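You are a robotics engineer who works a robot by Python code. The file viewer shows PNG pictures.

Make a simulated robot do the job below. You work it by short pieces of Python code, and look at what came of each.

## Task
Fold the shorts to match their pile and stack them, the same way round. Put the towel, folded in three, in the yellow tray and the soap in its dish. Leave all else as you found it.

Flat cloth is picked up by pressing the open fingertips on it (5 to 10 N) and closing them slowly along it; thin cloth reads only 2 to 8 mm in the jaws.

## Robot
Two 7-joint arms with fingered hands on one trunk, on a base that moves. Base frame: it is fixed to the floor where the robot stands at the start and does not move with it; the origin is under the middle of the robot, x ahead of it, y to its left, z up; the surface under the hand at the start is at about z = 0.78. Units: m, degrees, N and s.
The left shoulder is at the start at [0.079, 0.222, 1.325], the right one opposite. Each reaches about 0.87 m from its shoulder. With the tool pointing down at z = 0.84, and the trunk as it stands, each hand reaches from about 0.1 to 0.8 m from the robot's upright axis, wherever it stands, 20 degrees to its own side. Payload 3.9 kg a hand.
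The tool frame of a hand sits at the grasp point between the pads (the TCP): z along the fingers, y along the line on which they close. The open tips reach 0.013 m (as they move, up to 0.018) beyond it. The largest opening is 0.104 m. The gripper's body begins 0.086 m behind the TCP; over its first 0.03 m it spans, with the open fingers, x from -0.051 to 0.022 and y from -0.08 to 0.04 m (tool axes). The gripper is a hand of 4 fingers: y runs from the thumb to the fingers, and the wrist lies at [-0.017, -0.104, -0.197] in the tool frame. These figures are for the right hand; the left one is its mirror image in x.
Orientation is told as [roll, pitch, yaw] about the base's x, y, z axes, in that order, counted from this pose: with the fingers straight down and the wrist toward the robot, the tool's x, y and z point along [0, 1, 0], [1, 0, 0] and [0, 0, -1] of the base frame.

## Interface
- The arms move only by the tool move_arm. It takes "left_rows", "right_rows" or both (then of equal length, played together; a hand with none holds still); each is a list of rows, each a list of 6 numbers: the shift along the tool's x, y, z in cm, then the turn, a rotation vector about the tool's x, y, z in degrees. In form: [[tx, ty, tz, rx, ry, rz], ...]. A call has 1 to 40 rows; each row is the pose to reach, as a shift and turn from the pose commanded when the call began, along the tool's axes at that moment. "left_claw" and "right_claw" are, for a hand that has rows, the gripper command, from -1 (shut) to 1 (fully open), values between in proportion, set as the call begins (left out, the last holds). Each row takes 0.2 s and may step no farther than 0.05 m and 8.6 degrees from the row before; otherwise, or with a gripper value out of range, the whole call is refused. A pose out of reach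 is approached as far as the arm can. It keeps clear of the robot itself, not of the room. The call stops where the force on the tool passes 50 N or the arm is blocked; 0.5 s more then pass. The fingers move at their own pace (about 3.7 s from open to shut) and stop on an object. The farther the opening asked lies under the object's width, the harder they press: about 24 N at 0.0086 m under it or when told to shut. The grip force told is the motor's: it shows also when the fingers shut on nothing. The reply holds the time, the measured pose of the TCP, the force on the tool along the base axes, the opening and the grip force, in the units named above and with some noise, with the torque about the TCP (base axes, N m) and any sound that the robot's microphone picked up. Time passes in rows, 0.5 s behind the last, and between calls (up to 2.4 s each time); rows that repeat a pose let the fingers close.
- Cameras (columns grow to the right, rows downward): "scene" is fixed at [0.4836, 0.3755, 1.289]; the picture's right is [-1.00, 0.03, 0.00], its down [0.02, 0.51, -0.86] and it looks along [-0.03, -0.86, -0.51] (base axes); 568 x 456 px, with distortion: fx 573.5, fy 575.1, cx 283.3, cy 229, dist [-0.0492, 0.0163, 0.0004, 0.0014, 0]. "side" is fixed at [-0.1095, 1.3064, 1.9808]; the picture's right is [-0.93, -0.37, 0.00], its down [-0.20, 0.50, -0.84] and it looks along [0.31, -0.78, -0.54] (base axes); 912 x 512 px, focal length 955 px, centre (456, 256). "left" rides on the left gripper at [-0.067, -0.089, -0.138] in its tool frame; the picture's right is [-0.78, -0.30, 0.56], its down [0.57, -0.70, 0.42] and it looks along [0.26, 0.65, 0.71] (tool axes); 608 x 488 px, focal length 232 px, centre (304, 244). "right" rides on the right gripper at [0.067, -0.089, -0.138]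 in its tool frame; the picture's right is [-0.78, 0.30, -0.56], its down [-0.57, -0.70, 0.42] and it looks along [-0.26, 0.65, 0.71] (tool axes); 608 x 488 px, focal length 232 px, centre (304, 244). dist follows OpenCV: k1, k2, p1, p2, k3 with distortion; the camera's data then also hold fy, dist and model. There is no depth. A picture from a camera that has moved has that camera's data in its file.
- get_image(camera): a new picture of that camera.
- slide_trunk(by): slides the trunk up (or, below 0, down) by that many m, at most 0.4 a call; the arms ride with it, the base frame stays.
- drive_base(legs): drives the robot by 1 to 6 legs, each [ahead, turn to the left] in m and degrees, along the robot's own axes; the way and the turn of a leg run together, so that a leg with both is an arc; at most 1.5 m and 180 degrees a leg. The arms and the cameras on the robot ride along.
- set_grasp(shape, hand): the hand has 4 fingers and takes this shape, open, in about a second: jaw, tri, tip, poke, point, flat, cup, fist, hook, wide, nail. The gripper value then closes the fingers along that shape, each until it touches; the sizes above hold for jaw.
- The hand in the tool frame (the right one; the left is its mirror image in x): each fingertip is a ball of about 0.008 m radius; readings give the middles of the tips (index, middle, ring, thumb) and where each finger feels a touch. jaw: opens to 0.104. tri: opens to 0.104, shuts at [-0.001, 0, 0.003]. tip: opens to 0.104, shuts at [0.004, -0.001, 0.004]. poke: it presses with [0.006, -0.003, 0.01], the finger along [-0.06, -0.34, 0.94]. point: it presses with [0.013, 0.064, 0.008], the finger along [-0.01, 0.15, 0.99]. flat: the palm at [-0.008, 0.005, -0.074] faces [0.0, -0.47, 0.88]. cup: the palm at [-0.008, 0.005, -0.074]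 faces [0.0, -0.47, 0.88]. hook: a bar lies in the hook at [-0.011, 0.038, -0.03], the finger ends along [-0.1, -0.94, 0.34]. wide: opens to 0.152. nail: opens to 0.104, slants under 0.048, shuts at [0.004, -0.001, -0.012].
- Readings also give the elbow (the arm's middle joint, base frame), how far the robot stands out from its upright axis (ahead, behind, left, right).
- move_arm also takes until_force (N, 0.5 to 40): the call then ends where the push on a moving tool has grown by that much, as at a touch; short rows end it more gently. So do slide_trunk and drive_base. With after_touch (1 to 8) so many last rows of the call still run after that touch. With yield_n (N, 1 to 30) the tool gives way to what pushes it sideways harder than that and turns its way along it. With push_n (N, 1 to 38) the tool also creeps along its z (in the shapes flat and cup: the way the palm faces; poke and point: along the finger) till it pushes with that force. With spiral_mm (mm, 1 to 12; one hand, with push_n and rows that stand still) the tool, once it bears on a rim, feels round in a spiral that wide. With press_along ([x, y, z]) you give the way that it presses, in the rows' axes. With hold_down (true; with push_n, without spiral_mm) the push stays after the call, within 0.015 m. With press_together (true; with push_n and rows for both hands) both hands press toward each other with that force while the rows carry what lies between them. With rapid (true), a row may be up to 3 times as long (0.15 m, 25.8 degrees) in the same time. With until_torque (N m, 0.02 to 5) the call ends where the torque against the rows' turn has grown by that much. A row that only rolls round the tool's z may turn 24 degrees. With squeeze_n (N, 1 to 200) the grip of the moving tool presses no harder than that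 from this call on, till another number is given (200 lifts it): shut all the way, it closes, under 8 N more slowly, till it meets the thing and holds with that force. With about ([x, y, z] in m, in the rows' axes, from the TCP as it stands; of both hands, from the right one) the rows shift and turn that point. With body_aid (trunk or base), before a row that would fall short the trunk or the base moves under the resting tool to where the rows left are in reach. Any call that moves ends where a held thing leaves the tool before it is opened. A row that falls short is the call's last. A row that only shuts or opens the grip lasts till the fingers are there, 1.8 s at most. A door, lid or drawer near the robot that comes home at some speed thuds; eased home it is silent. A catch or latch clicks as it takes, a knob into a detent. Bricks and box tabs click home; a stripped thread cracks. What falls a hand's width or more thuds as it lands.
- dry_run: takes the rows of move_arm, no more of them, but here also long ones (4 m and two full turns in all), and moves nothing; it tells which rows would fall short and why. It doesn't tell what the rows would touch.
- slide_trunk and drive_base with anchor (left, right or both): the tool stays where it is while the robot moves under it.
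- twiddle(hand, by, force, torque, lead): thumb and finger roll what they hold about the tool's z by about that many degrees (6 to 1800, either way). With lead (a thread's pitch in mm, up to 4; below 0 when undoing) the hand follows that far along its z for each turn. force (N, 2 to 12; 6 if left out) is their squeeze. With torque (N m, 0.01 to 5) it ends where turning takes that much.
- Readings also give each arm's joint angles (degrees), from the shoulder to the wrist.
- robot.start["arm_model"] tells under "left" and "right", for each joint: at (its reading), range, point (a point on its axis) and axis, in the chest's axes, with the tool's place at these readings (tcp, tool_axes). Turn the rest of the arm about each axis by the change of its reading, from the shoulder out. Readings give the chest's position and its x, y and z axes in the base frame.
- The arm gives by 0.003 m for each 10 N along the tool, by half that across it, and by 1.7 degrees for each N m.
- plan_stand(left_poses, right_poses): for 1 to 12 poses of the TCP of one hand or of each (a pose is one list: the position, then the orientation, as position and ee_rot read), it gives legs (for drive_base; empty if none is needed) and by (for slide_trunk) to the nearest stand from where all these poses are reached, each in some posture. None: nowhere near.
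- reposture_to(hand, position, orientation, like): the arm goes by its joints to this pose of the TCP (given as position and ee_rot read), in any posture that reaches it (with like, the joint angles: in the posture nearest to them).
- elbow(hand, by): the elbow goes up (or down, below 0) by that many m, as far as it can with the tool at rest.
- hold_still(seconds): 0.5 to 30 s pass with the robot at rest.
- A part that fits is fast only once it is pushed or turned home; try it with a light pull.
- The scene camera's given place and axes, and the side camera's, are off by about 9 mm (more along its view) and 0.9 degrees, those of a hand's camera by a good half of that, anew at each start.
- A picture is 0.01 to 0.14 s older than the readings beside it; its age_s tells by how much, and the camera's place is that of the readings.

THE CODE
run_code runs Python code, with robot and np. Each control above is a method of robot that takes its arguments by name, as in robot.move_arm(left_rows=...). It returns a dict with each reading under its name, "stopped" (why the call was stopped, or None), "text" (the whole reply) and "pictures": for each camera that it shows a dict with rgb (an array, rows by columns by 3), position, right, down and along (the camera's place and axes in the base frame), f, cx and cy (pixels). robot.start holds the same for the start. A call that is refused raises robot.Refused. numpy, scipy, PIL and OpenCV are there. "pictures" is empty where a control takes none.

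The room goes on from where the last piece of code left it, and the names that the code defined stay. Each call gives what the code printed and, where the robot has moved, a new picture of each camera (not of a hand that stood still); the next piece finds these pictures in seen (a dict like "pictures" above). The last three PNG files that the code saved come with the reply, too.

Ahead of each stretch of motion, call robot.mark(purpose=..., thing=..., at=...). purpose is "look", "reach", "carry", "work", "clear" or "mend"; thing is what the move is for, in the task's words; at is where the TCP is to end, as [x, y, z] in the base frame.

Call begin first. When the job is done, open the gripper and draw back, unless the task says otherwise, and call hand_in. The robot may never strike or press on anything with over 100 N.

Request:
begin()

```text
The code runs in /workdir/runs/start0.
t: 0.0
left_position: [0.5664, -0.0033, 1.0157]
left_ee_rot: [-0.2, 0.2, 0.1]
left_contact_force: [0.0, 0.0, 0.0]
left_torque: [0.0, 0.0, 0.0]
left_finger_gap: 0.1036
left_finger_force: 0.0
left_shape: jaw
left_fingertips: [[-0.0118, 0.0588, 0.0038], [0.0109, 0.0595, 0.0039], [0.035, 0.061, 0.0001], [0.0001, -0.0604, 0.0015]]
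left_joint angles: [25.7, 5.3, -38.9, 100.4, -5.8, -89.6, 46.4]
left_elbow: [0.221, 0.219, 1.0708]
right_position: [0.3808, -0.3547, 0.9671]
right_ee_rot: [-0.2, 0.5, -0.1]
right_contact_force: [0.0, 0.0, 0.0]
right_torque: [0.0, 0.0, 0.0]
right_finger_gap: 0.1036
right_finger_force: 0.1
right_shape: jaw
right_fingertips: [[0.0115, 0.0591, 0.0036], [-0.011, 0.0603, 0.0035], [-0.0356, 0.0598, 0.0003], [0.0, -0.0602, 0.0013]]
right_joint angles: [-35.1, 40.8, 3.2, 138.6, 25.6, -61.7, 20.8]
right_elbow: [-0.07, -0.403, 1.139]
trunk travel left (down, up): [-0.776, 0.164]
robot x, y, heading: [0.0057, -0.0, -0.3]
stands out: [0.64, 0.24, 0.29, 0.48]
chest position: [0.0004, -0.0002, 1.3232]
chest axes: [[1.0, 0.0, -0.0001], [0.0, 1.0, 0.0001], [0.0001, -0.0001, 1.0]]
at 0 s; pictures: scene, right, left, side
```

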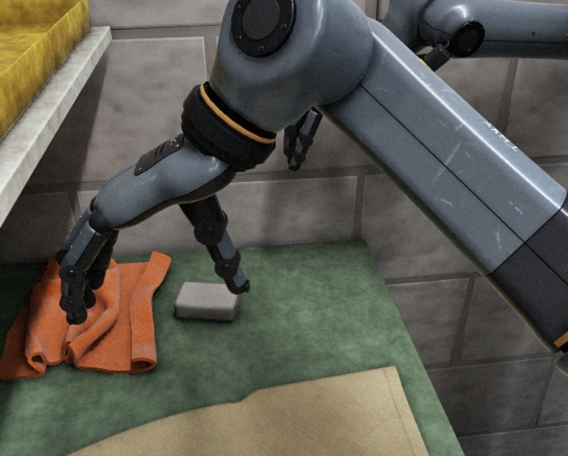

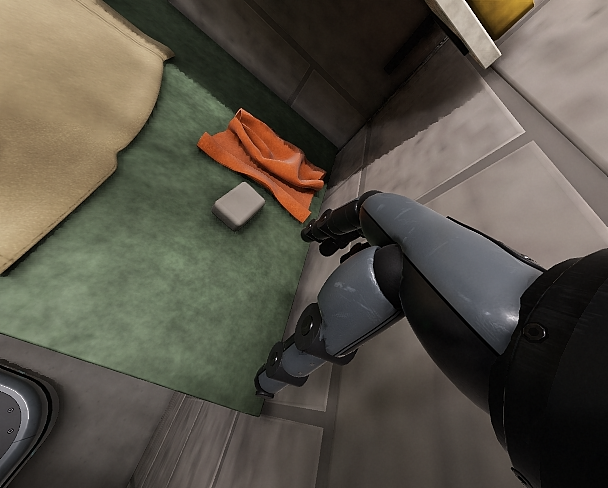

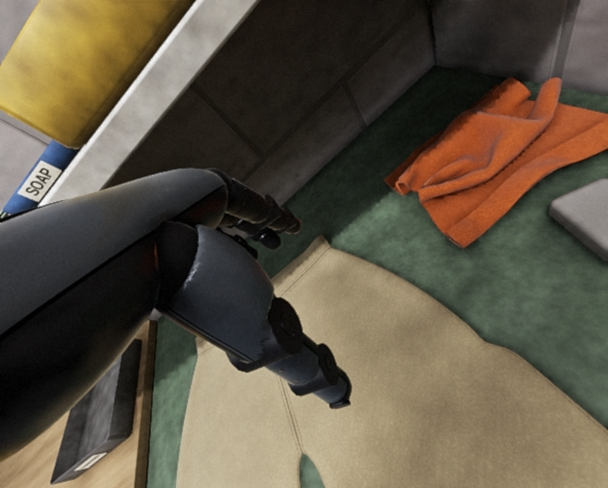

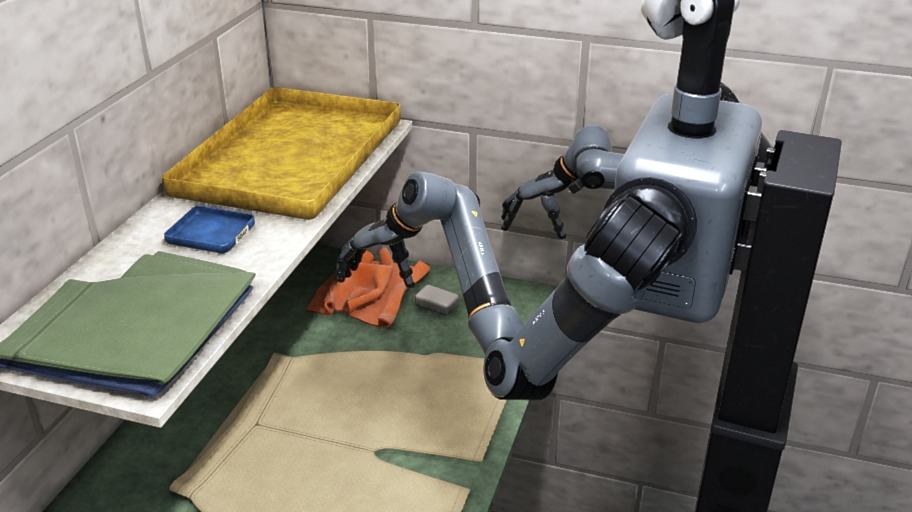

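```python
import numpy as np, cv2, json
from PIL import Image
S=robot.start
print(S.keys())
for k,p in S['pictures'].items():
    print(k,{a:(b if a!='rgb' else b.shape) for a,b in p.items()})
print(json.dumps(S['arm_model'],default=lambda o:np.array(o).tolist()))
def sv(img,name,scale=2,box=None):
    im=Image.fromarray(img)
    if box: im=im.crop(box)
    im=im.resize((int(im.width*scale),int(im.height*scale)),Image.LANCZOS); im.save(name)
P0=S['pictures']
sv(P0['side']['rgb'],'a.png',4,(0,180,320,440))
sv(P0['side']['rgb'],'b.png',3,(140,220,560,512))
sv(P0['left']['rgb'],'c.png',2)
```

```text
dict_keys(['stopped', 'text', 't', 'left_position', 'left_ee_rot', 'left_contact_force', 'left_torque', 'left_finger_gap', 'left_finger_force', 'left_shape', 'left_fingertips', 'left_joint angles', 'left_elbow', 'right_position', 'right_ee_rot', 'right_contact_force', 'right_torque', 'right_finger_gap', 'right_finger_force', 'right_shape', 'right_fingertips', 'right_joint angles', 'right_elbow', 'trunk travel left (down, up)', 'robot x, y, heading', 'stands out', 'chest position', 'chest axes', 'pictures', 'arm_model'])
scene {'position': array([0.4836, 0.3755, 1.289 ]), 'right': array([-0.9995,  0.0308,  0.    ]), 'down': array([ 0.0157,  0.51  , -0.86  ]), 'along': array([-0.0265, -0.8596, -0.5103]), 'f': 573.5, 'cx': 283.3, 'cy': 229.0, 'fy': 575.1, 'dist': array([-0.0492,  0.0163,  0.0004,  0.0014,  0.    ]), 'model': 'radial', 'age_s': 0.017, 'rgb': (456, 568, 3)}
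right {'position': array([ 0.2929, -0.2868,  1.1062]), 'right': array([ 0.301 , -0.7732,  0.5582]), 'down': array([-0.7053, -0.5745, -0.4155]), 'along': array([ 0.6419, -0.2686, -0.7182]), 'f': 232.2, 'cx': 304.0, 'cy': 244.0, 'age_s': 0.03, 'rgb': (488, 608, 3)}
left {'position': array([ 0.4781, -0.0692,  1.1536]), 'right': array([-0.2964, -0.7791, -0.5523]), 'down': array([-0.7044,  0.5689, -0.4245]), 'along': array([ 0.645 ,  0.2631, -0.7175]), 'f': 232.2, 'cx': 304.0, 'cy': 244.0, 'age_s': 0.031, 'rgb': (488, 608, 3)}
side {'position': array([-0.1095,  1.3064,  1.9808]), 'right': array([-0.9284, -0.3716,  0.    ]), 'down': array([-0.201 ,  0.5022, -0.8411]), 'along': array([ 0.3125, -0.7809, -0.5409]), 'f': 955.4, 'cx': 456.0, 'cy': 256.0, 'age_s': 0.044, 'rgb': (512, 912, 3)}
{"left": {"at": [25.67, 5.31, -38.92, 100.36, -5.83, -89.56, 46.36], "range": [[-66.0, 170.0], [-23.0, 147.0], [-147.0, 147.0], [2.0, 144.0], [-164.0, 164.0], [-115.0, 115.0], [-172.0, 172.0]], "point": [[0.0699, 0.1537, 0.0001], [0.0787, 0.2226, 0.002], [0.1155, 0.2282, -0.0764], [0.2206, 0.2196, -0.2517], [0.2974, 0.139, -0.2321], [0.4624, 0.0145, -0.1105], [0.4954, 0.0144, -0.1545]], "axis": [[0.0, -0.9554, -0.2954], [0.9012, -0.128, 0.414], [-0.4241, -0.0639, 0.9034], [-0.6355, -0.6897, -0.3471], [-0.5584, 0.721, -0.4102], [-0.5781, -0.6929, -0.4309], [-0.5992, 0.0021, 0.8006]], "slides": [false, false, false, false, false, false, false], "tcp": [0.5662, -0.0029, -0.3073], "tool_axes": [[-0.0018, 1.0, -0.004], [1.0, 0.0018, -0.0032], [-0.0032, -0.004, -1.0]]}, "right": {"at": [-35.11, 40.78, 3.15, 138.59, 25.56, -61.65, 20.82], "range": [[-66.0, 170.0], [-23.0, 147.0], [-147.0, 147.0], [2.0, 144.0], [-164.0, 164.0], [-115.0, 115.0], [-172.0, 172.0]], "point": [[0.0699, -0.1534, 0.0001], [0.058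, -0.2218, 0.0037], [0.0123, -0.2742, -0.0482], [-0.0697, -0.4028, -0.1846], [0.0415, -0.3853, -0.1963], [0.2777, -0.3705, -0.1583], [0.3105, -0.3707, -0.2025]], "axis": [[0.0, -0.9553, 0.2956], [-0.8181, 0.17, 0.5494], [-0.527, -0.6039, -0.598], [0.1847, -0.7682, 0.613], [0.944, 0.3123, 0.1068], [0.2847, -0.9341, 0.2153], [0.5952, -0.0038, -0.8035]], "slides": [false, false, false, false, false, false, false], "tcp": [0.3806, -0.3546, -0.3557], "tool_axes": [[0.001, 1.0, -0.004], [1.0, -0.0011, -0.0082], [-0.0082, -0.004, -1.0]]}}
at 0 s; pictures: a.png, b.png, c.png
```

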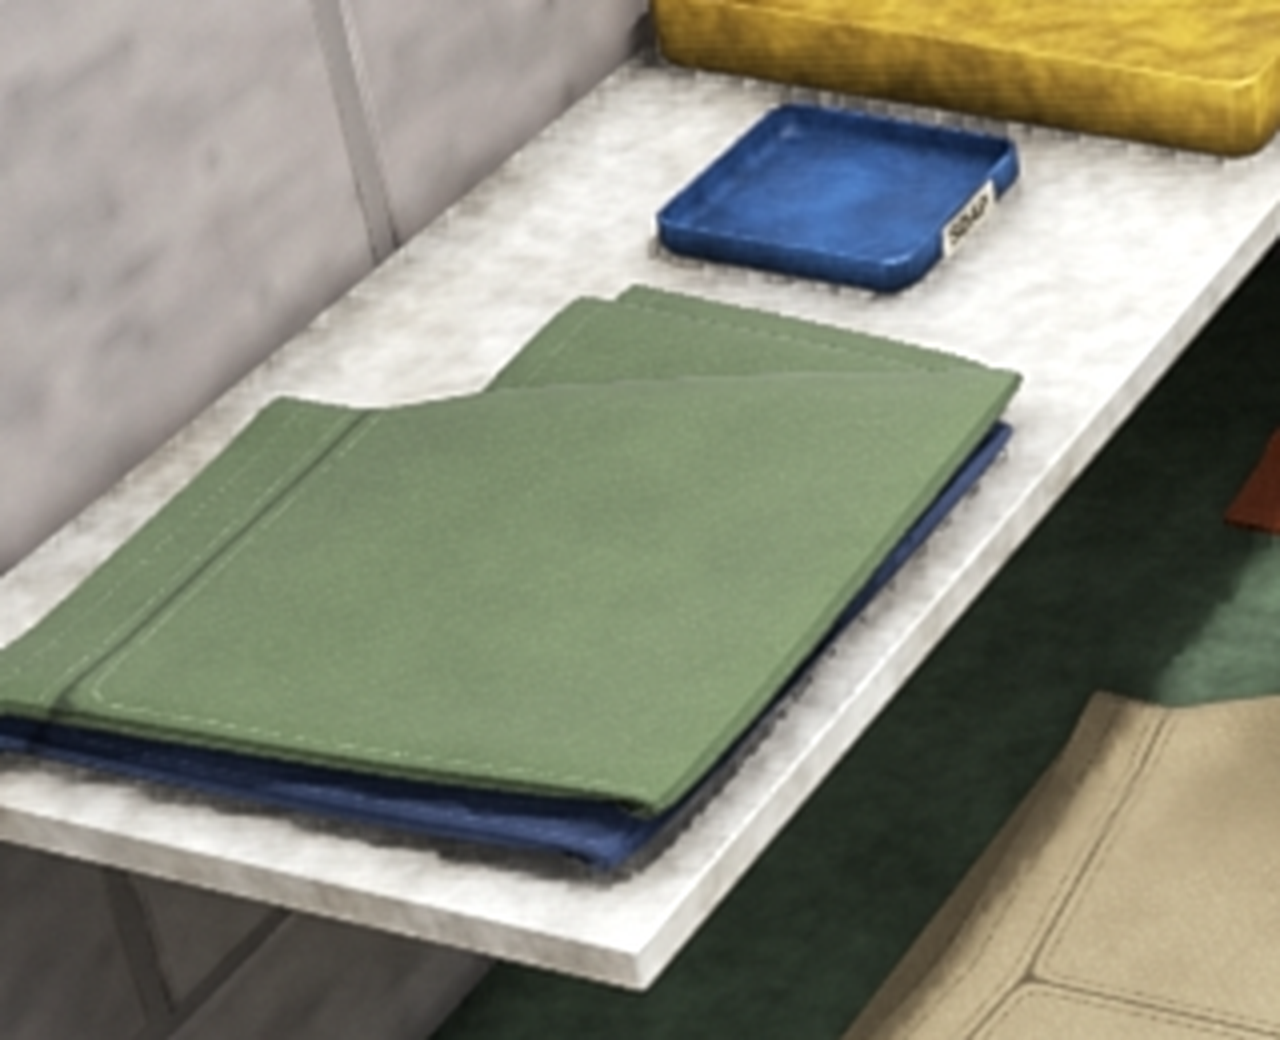

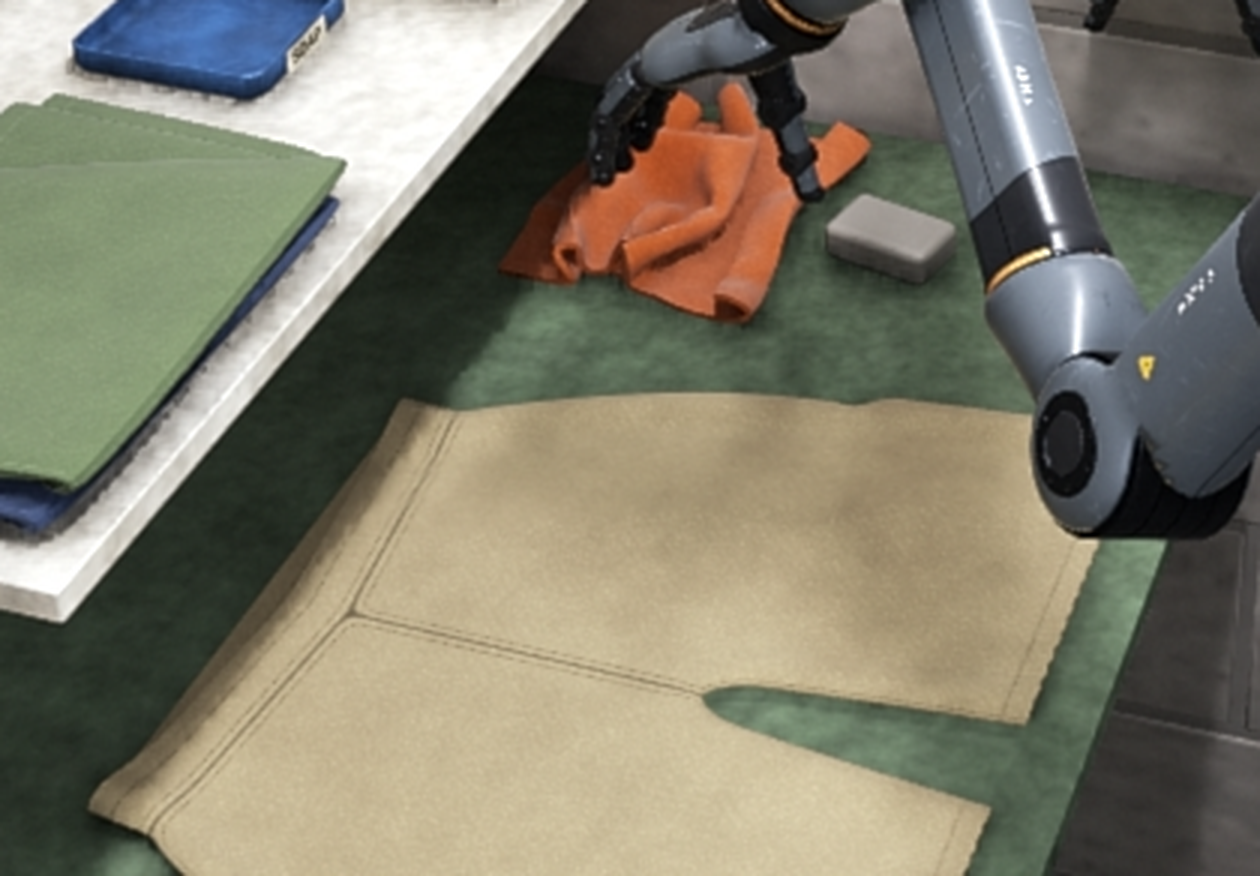

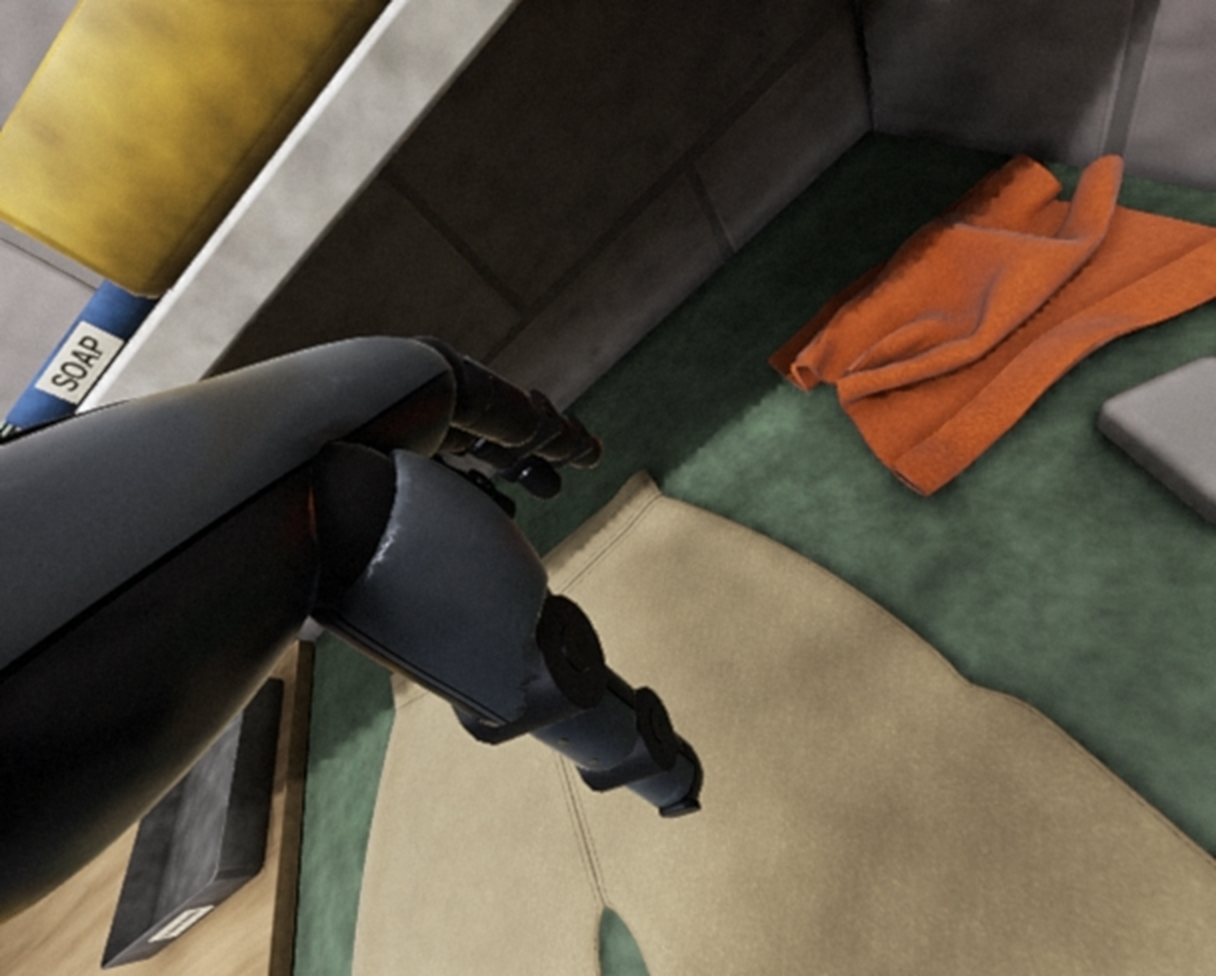

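```python
from scipy.spatial.transform import Rotation as Rot
def cam_R(c): return np.array([c['right'],c['down'],c['along']],float)
def proj(c,P):
    P=np.asarray(P,float); q=(P-np.array(c['position']))@cam_R(c).T
    x=q[...,0]/q[...,2]; y=q[...,1]/q[...,2]
    if 'dist' in c:
        k1,k2,p1,p2,k3=c['dist']; r2=x*x+y*y; f=1+k1*r2+k2*r2*r2+k3*r2**3
        x,y=x*f+2*p1*x*y+p2*(r2+2*x*x), y*f+p1*(r2+2*y*y)+2*p2*x*y
    u=c['f']*x+c['cx']; v=c.get('fy',c['f'])*y+c['cy']
    u=np.where(q[...,2]>0.01,u,-1e4); 
    return np.stack([u,v],-1)
def ray(c,uv):
    x=(uv[0]-c['cx'])/c['f']; y=(uv[1]-c['cy'])/c.get('fy',c['f'])
    if 'dist' in c:
        K=np.array([[c['f'],0,c['cx']],[0,c['fy'],c['cy']],[0,0,1]])
        x,y=cv2.undistortPoints(np.array([[uv]],float),K,np.array(c['dist'],float))[0,0]
    d=np.array([x,y,1])@cam_R(c); return np.array(c['position'],float),d/np.linalg.norm(d)
def onz(c,uv,z):
    o,d=ray(c,uv); return o+d*(z-o[2])/d[2]
def tri(*obs):
    A=np.zeros((3,3));b=np.zeros(3);rs=[ray(c,uv) for c,uv in obs]
    for o,d in rs:
        M=np.eye(3)-np.outer(d,d);A+=M;b+=M@o
    p=np.linalg.solve(A,b)
    return p.round(4),[round(float(np.linalg.norm(np.cross(p-o,d))),4) for o,d in rs]
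def top(c,z,xr=(0.2,1.1),yr=(-0.6,0.6),s=1000,grid=0.05,name=None):
    # picture: up = +x, left = +y
    H=int((xr[1]-xr[0])*s);W=int((yr[1]-yr[0])*s)
    X=xr[1]-np.arange(H)/s;Y=yr[1]-np.arange(W)/s
    P=np.stack([np.repeat(X[:,None],W,1),np.repeat(Y[None],H,0),np.full((H,W),z)],-1)
    uv=proj(c,P).astype(np.float32)
    im=cv2.remap(c['rgb'],uv[...,0],uv[...,1],cv2.INTER_CUBIC)
    im=np.ascontiguousarray(im)
    if grid:
        ov=im.copy()
        for x in np.arange(np.ceil(xr[0]/grid-1e-6)*grid,xr[1]+1e-6,grid):
            r=int(round((xr[1]-x)*s));cv2.line(ov,(0,r),(W,r),(255,255,255),1);cv2.putText(im,'%.2f'%x,(2,r-2),0,0.45,(0,255,255),1);cv2.putText(ov,'%.2f'%x,(2,r-2),0,0.45,(0,255,255),1)
        for y in np.arange(np.ceil(yr[0]/grid-1e-6)*grid,yr[1]+1e-6,grid):
            q=int(round((yr[1]-y)*s));cv2.line(ov,(q,0),(q,H),(255,255,255),1);cv2.putText(im,'%.2f'%y,(q+2,12),0,0.4,(0,255,255),1);cv2.putText(ov,'%.2f'%y,(q+2,12),0,0.4,(0,255,255),1)
        im=cv2.addWeighted(im,0.75,ov,0.25,0)
    if name: Image.fromarray(im).save(name)
    return im
top(P0['side'],0.78,name='a.png');top(P0['left'],0.78,name='b.png');top(P0['right'],0.78,name='c.png')
print('shelf far corner',tri((P0['side'],(412,121)),(P0['scene'],(109,26)),(P0['right'],(500,54))))
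print('waist right corner',tri((P0['side'],(275,353)),(P0['left'],(322,235)),(P0['right'],(175,55))))
print('crotch',tri((P0['side'],(374.5,451.5)),(P0['left'],(303,453))))
print('soap label',tri((P0['side'],(242.5,235)),(P0['left'],(40,181))))
```

```text
shelf far corner (array([ 0.6806, -0.4025,  1.1291]), [0.0128, 0.0117, 0.0033])
waist right corner (array([0.8067, 0.0229, 0.7671]), [0.0075, 0.0066, 0.0015])
crotch (array([0.4847, 0.2059, 0.7673]), [0.0024, 0.0024])
soap label (array([0.739 , 0.1598, 1.1493]), [0.0117, 0.0117])
at 0 s; pictures: a.png, b.png, c.png
```

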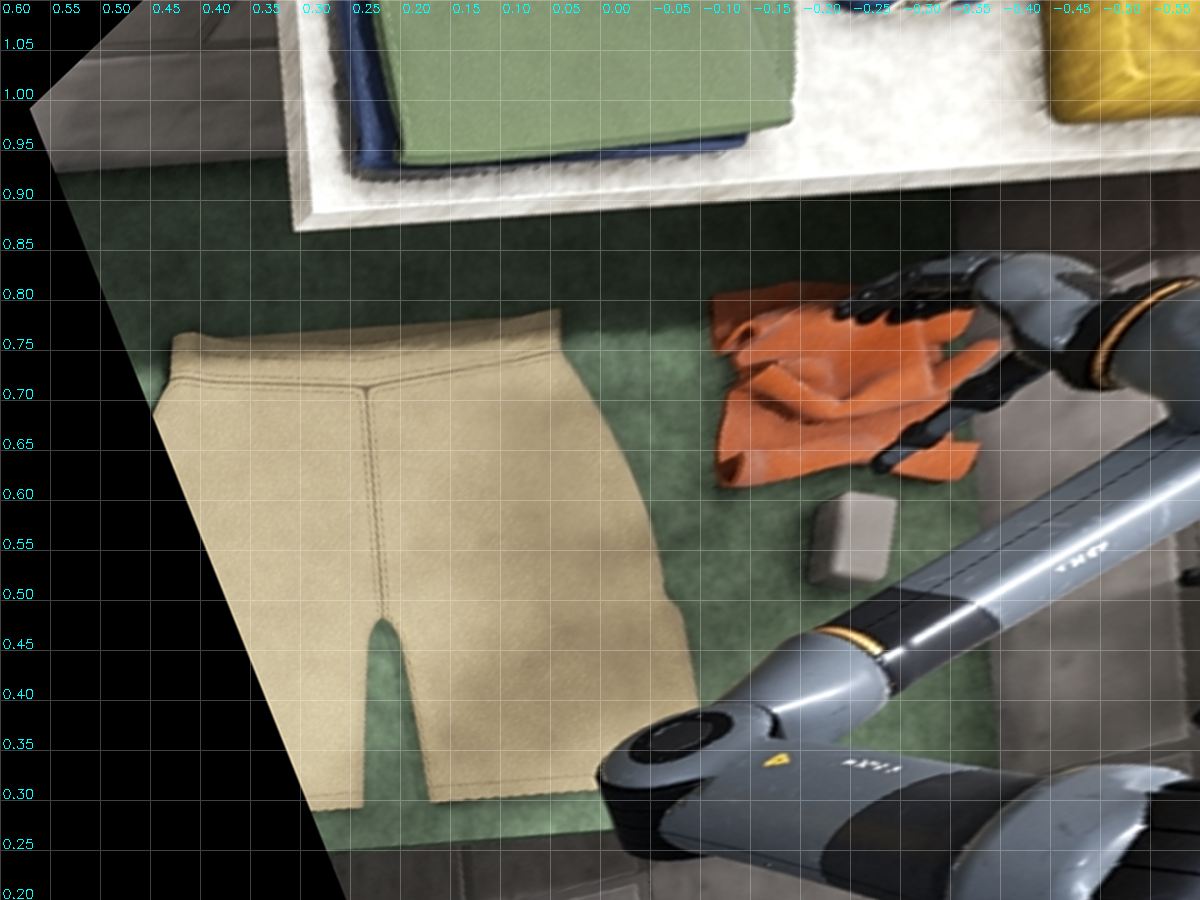

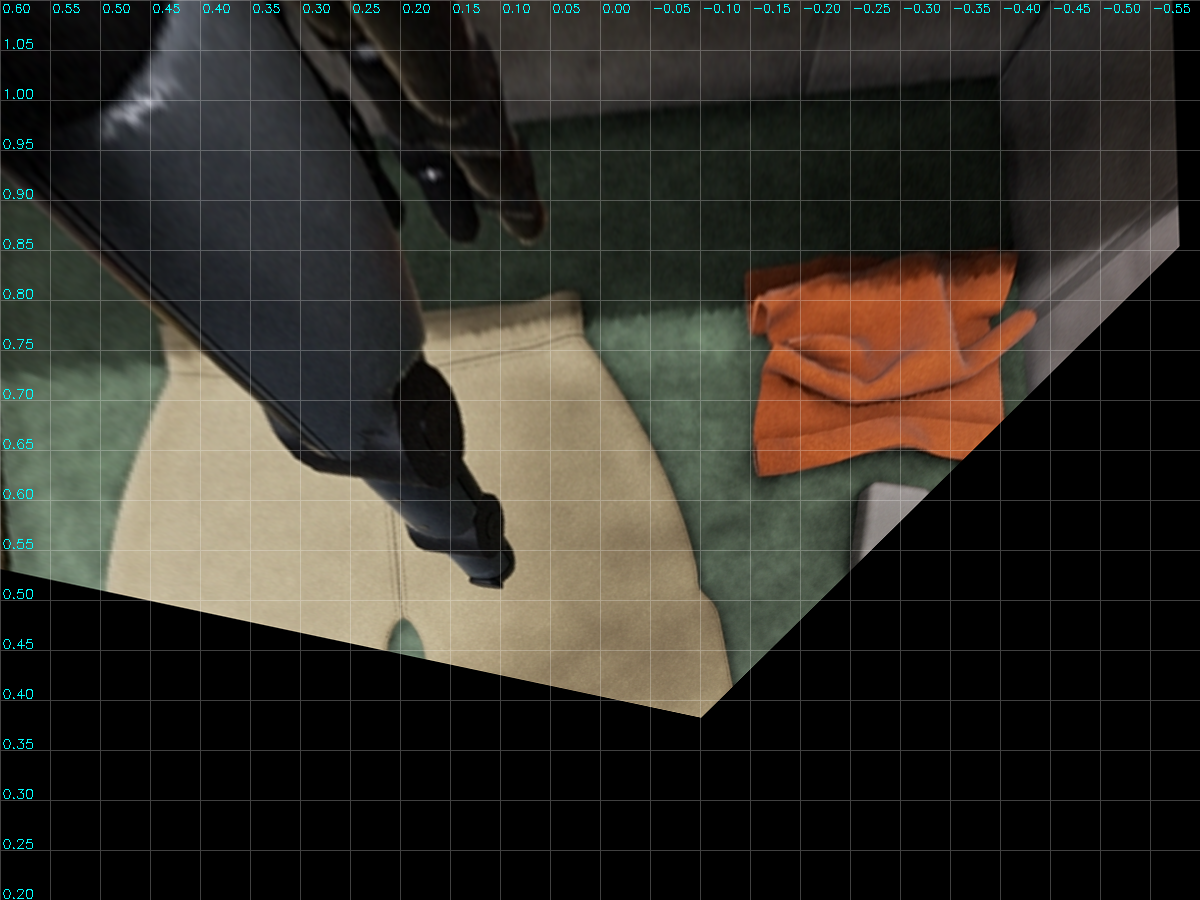

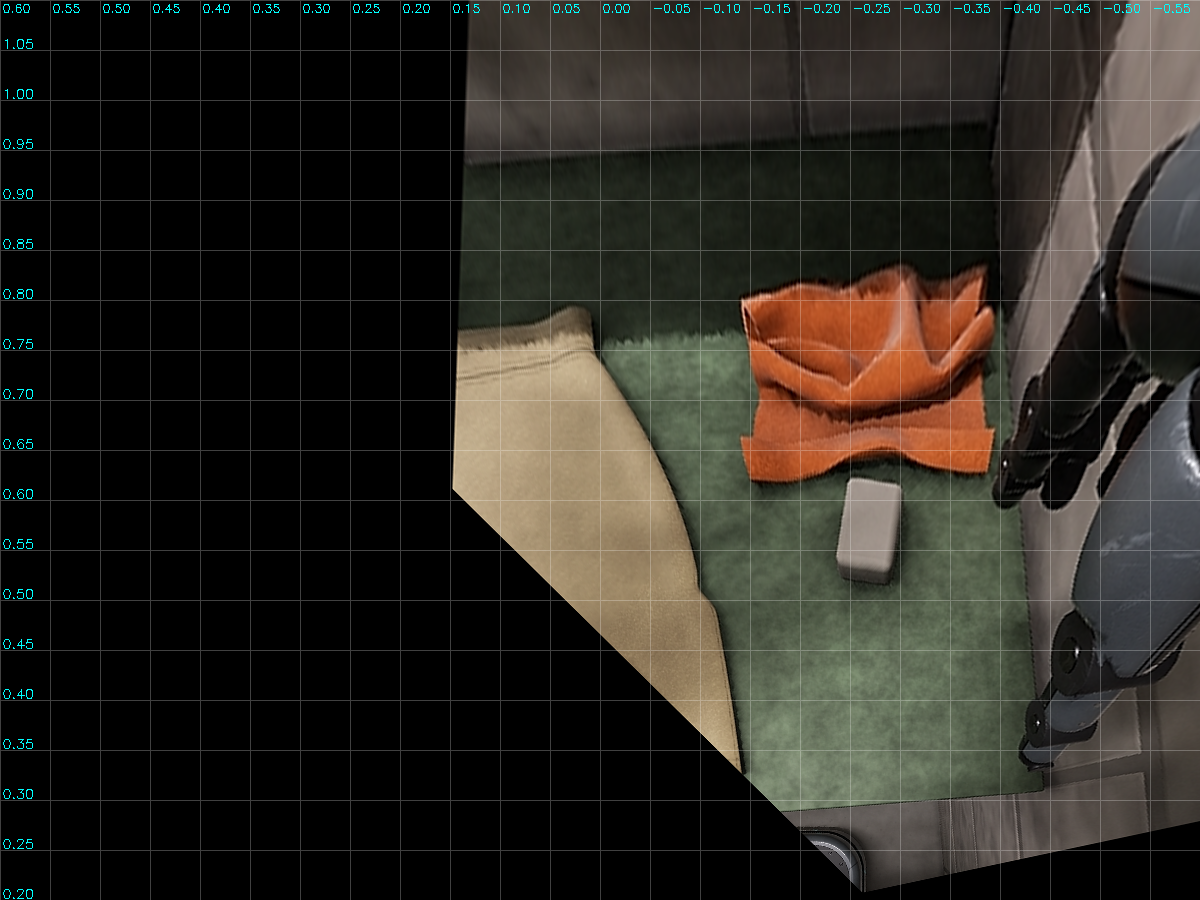

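```python
top(P0['side'],1.14,xr=(0.55,1.1),yr=(-0.5,0.7),name='a.png')
sv(P0['right']['rgb'],'b.png',6,(180,90,350,240))
sv(P0['scene']['rgb'],'c.png',4,(0,220,260,400))
```

```text
at 0 s; pictures: a.png, b.png, c.png
```

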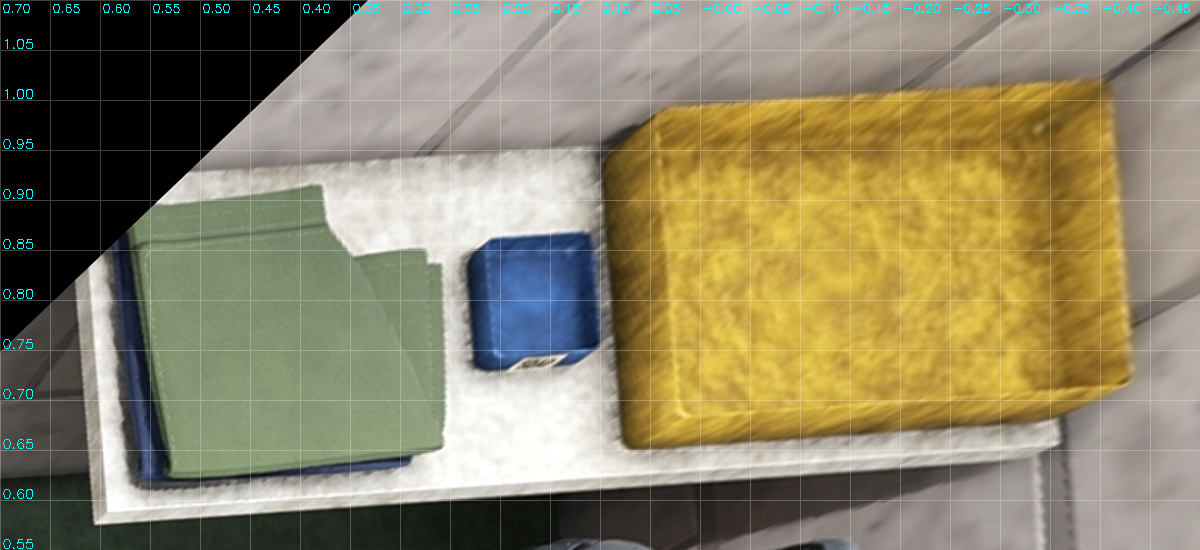

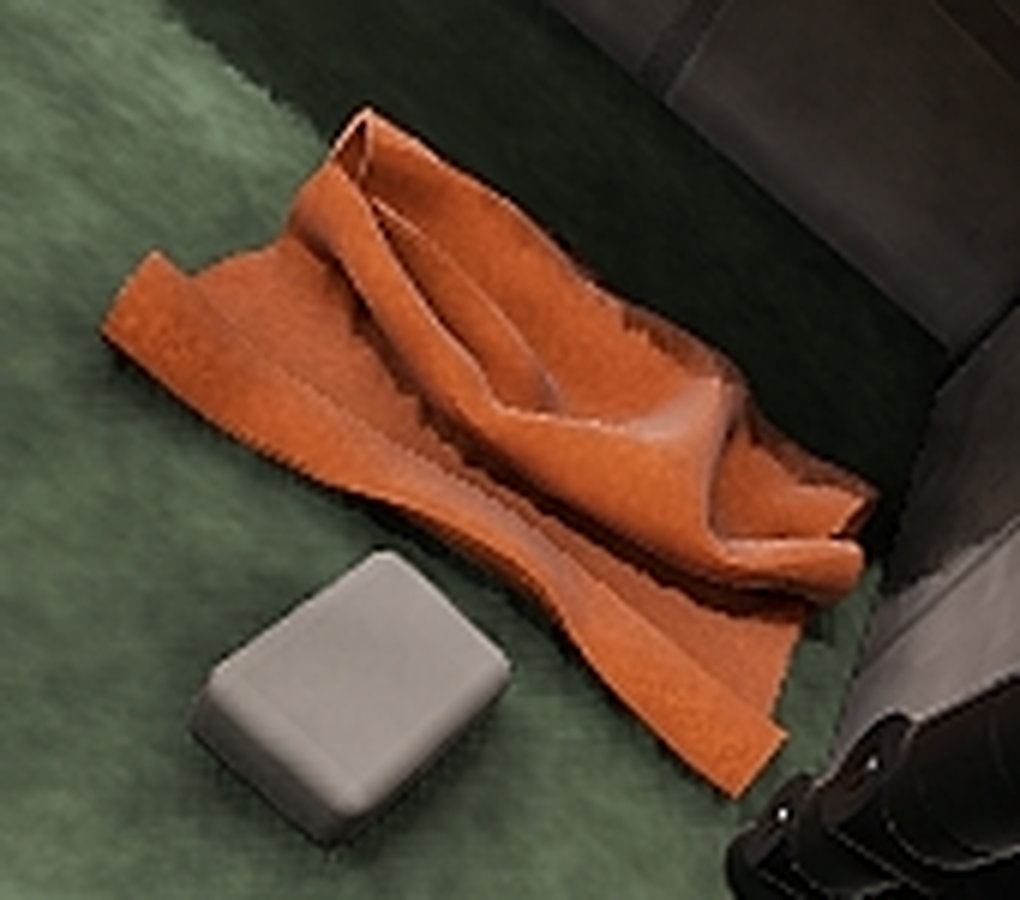

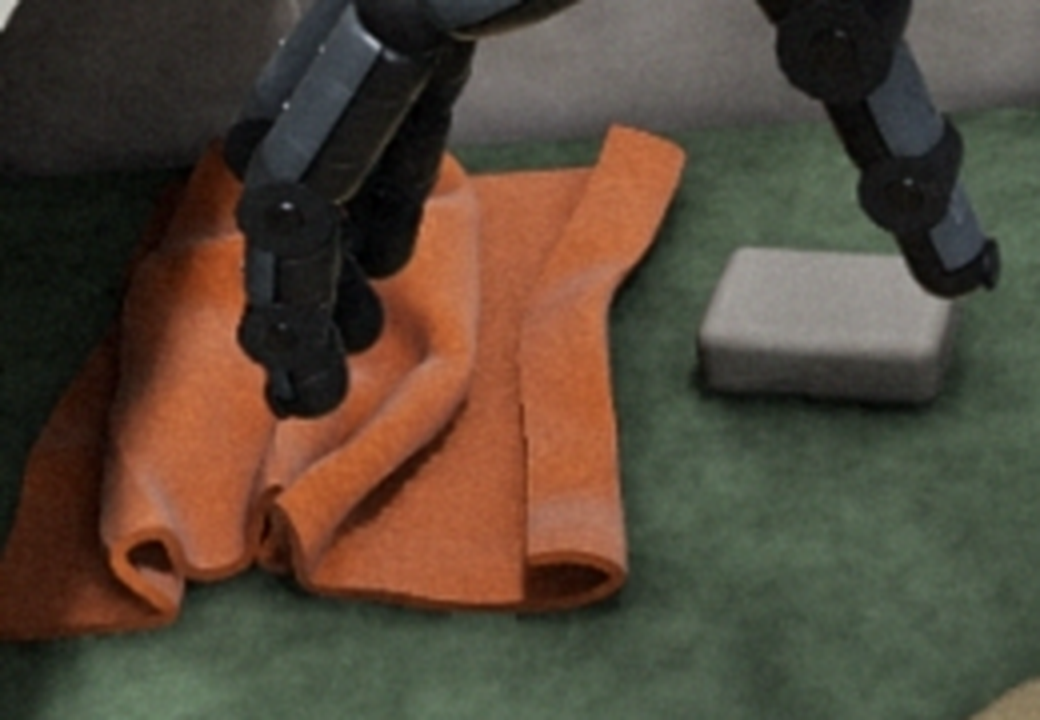

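```python
def avg(cam,n=6):
    ps=[robot.get_image(camera=cam) for _ in range(n)]
    ps=[p['pictures'][cam] if 'pictures' in p else p for p in ps]
    c=dict(ps[-1]); c['rgb']=np.mean([p['rgb'].astype(float) for p in ps],0).round().astype(np.uint8); return c
A0={k:avg(k) for k in ['scene','side','left','right']}
def gam(img,g=0.6): return (255*(img/255.)**g).astype(np.uint8)
def zoom(c,name,box=None,scale=3,g=1.0,step=20,pts=None):
    img=gam(c['rgb'],g); H,W=img.shape[:2]
    if box is None: box=(0,0,W,H)
    im=cv2.resize(img[box[1]:box[3],box[0]:box[2]],None,fx=scale,fy=scale,interpolation=cv2.INTER_CUBIC)
    im=np.ascontiguousarray(im)
    if step:
        for u in range((box[0]+step-1)//step*step,box[2],step):
            q=int((u-box[0]+0.5)*scale);cv2.line(im,(q,0),(q,8),(0,255,255),1);cv2.putText(im,str(u),(q-12,20),0,0.38,(0,255,255),1)
        for v in range((box[1]+step-1)//step*step,box[3],step):
            q=int((v-box[1]+0.5)*scale);cv2.line(im,(0,q),(8,q),(0,255,255),1);cv2.putText(im,str(v),(10,q+4),0,0.38,(0,255,255),1)
    if pts is not None:
        for uv in proj(c,np.array(pts,float)):
            if abs(uv).max()<5000: cv2.circle(im,(int((uv[0]-box[0]+0.5)*scale),int((uv[1]-box[1]+0.5)*scale)),4,(255,0,255),1)
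    Image.fromarray(im).save(name)
RD=np.array([[0,1,0],[1,0,0],[0,0,-1]],float).T
def Rof(rpy): return Rot.from_euler('xyz',rpy,degrees=True).as_matrix()@RD
def rpyof(R): return Rot.from_matrix(R@RD.T).as_euler('xyz',degrees=True)
def tips(r,h): return np.array(r[h+'_position'])+np.array(r[h+'_fingertips'])@Rof(r[h+'_ee_rot']).T
T=np.vstack([tips(S,'left'),tips(S,'right')])
zoom(A0['right'],'a.png',scale=2.4,g=0.65,step=40,pts=T)
zoom(A0['scene'],'b.png',scale=2.4,g=0.65,step=40,pts=T)
zoom(A0['side'],'c.png',box=(240,0,912,512),scale=2.2,g=0.7,step=40,pts=T)
```

```text
at 0 s; pictures: a.png, b.png, c.png
```

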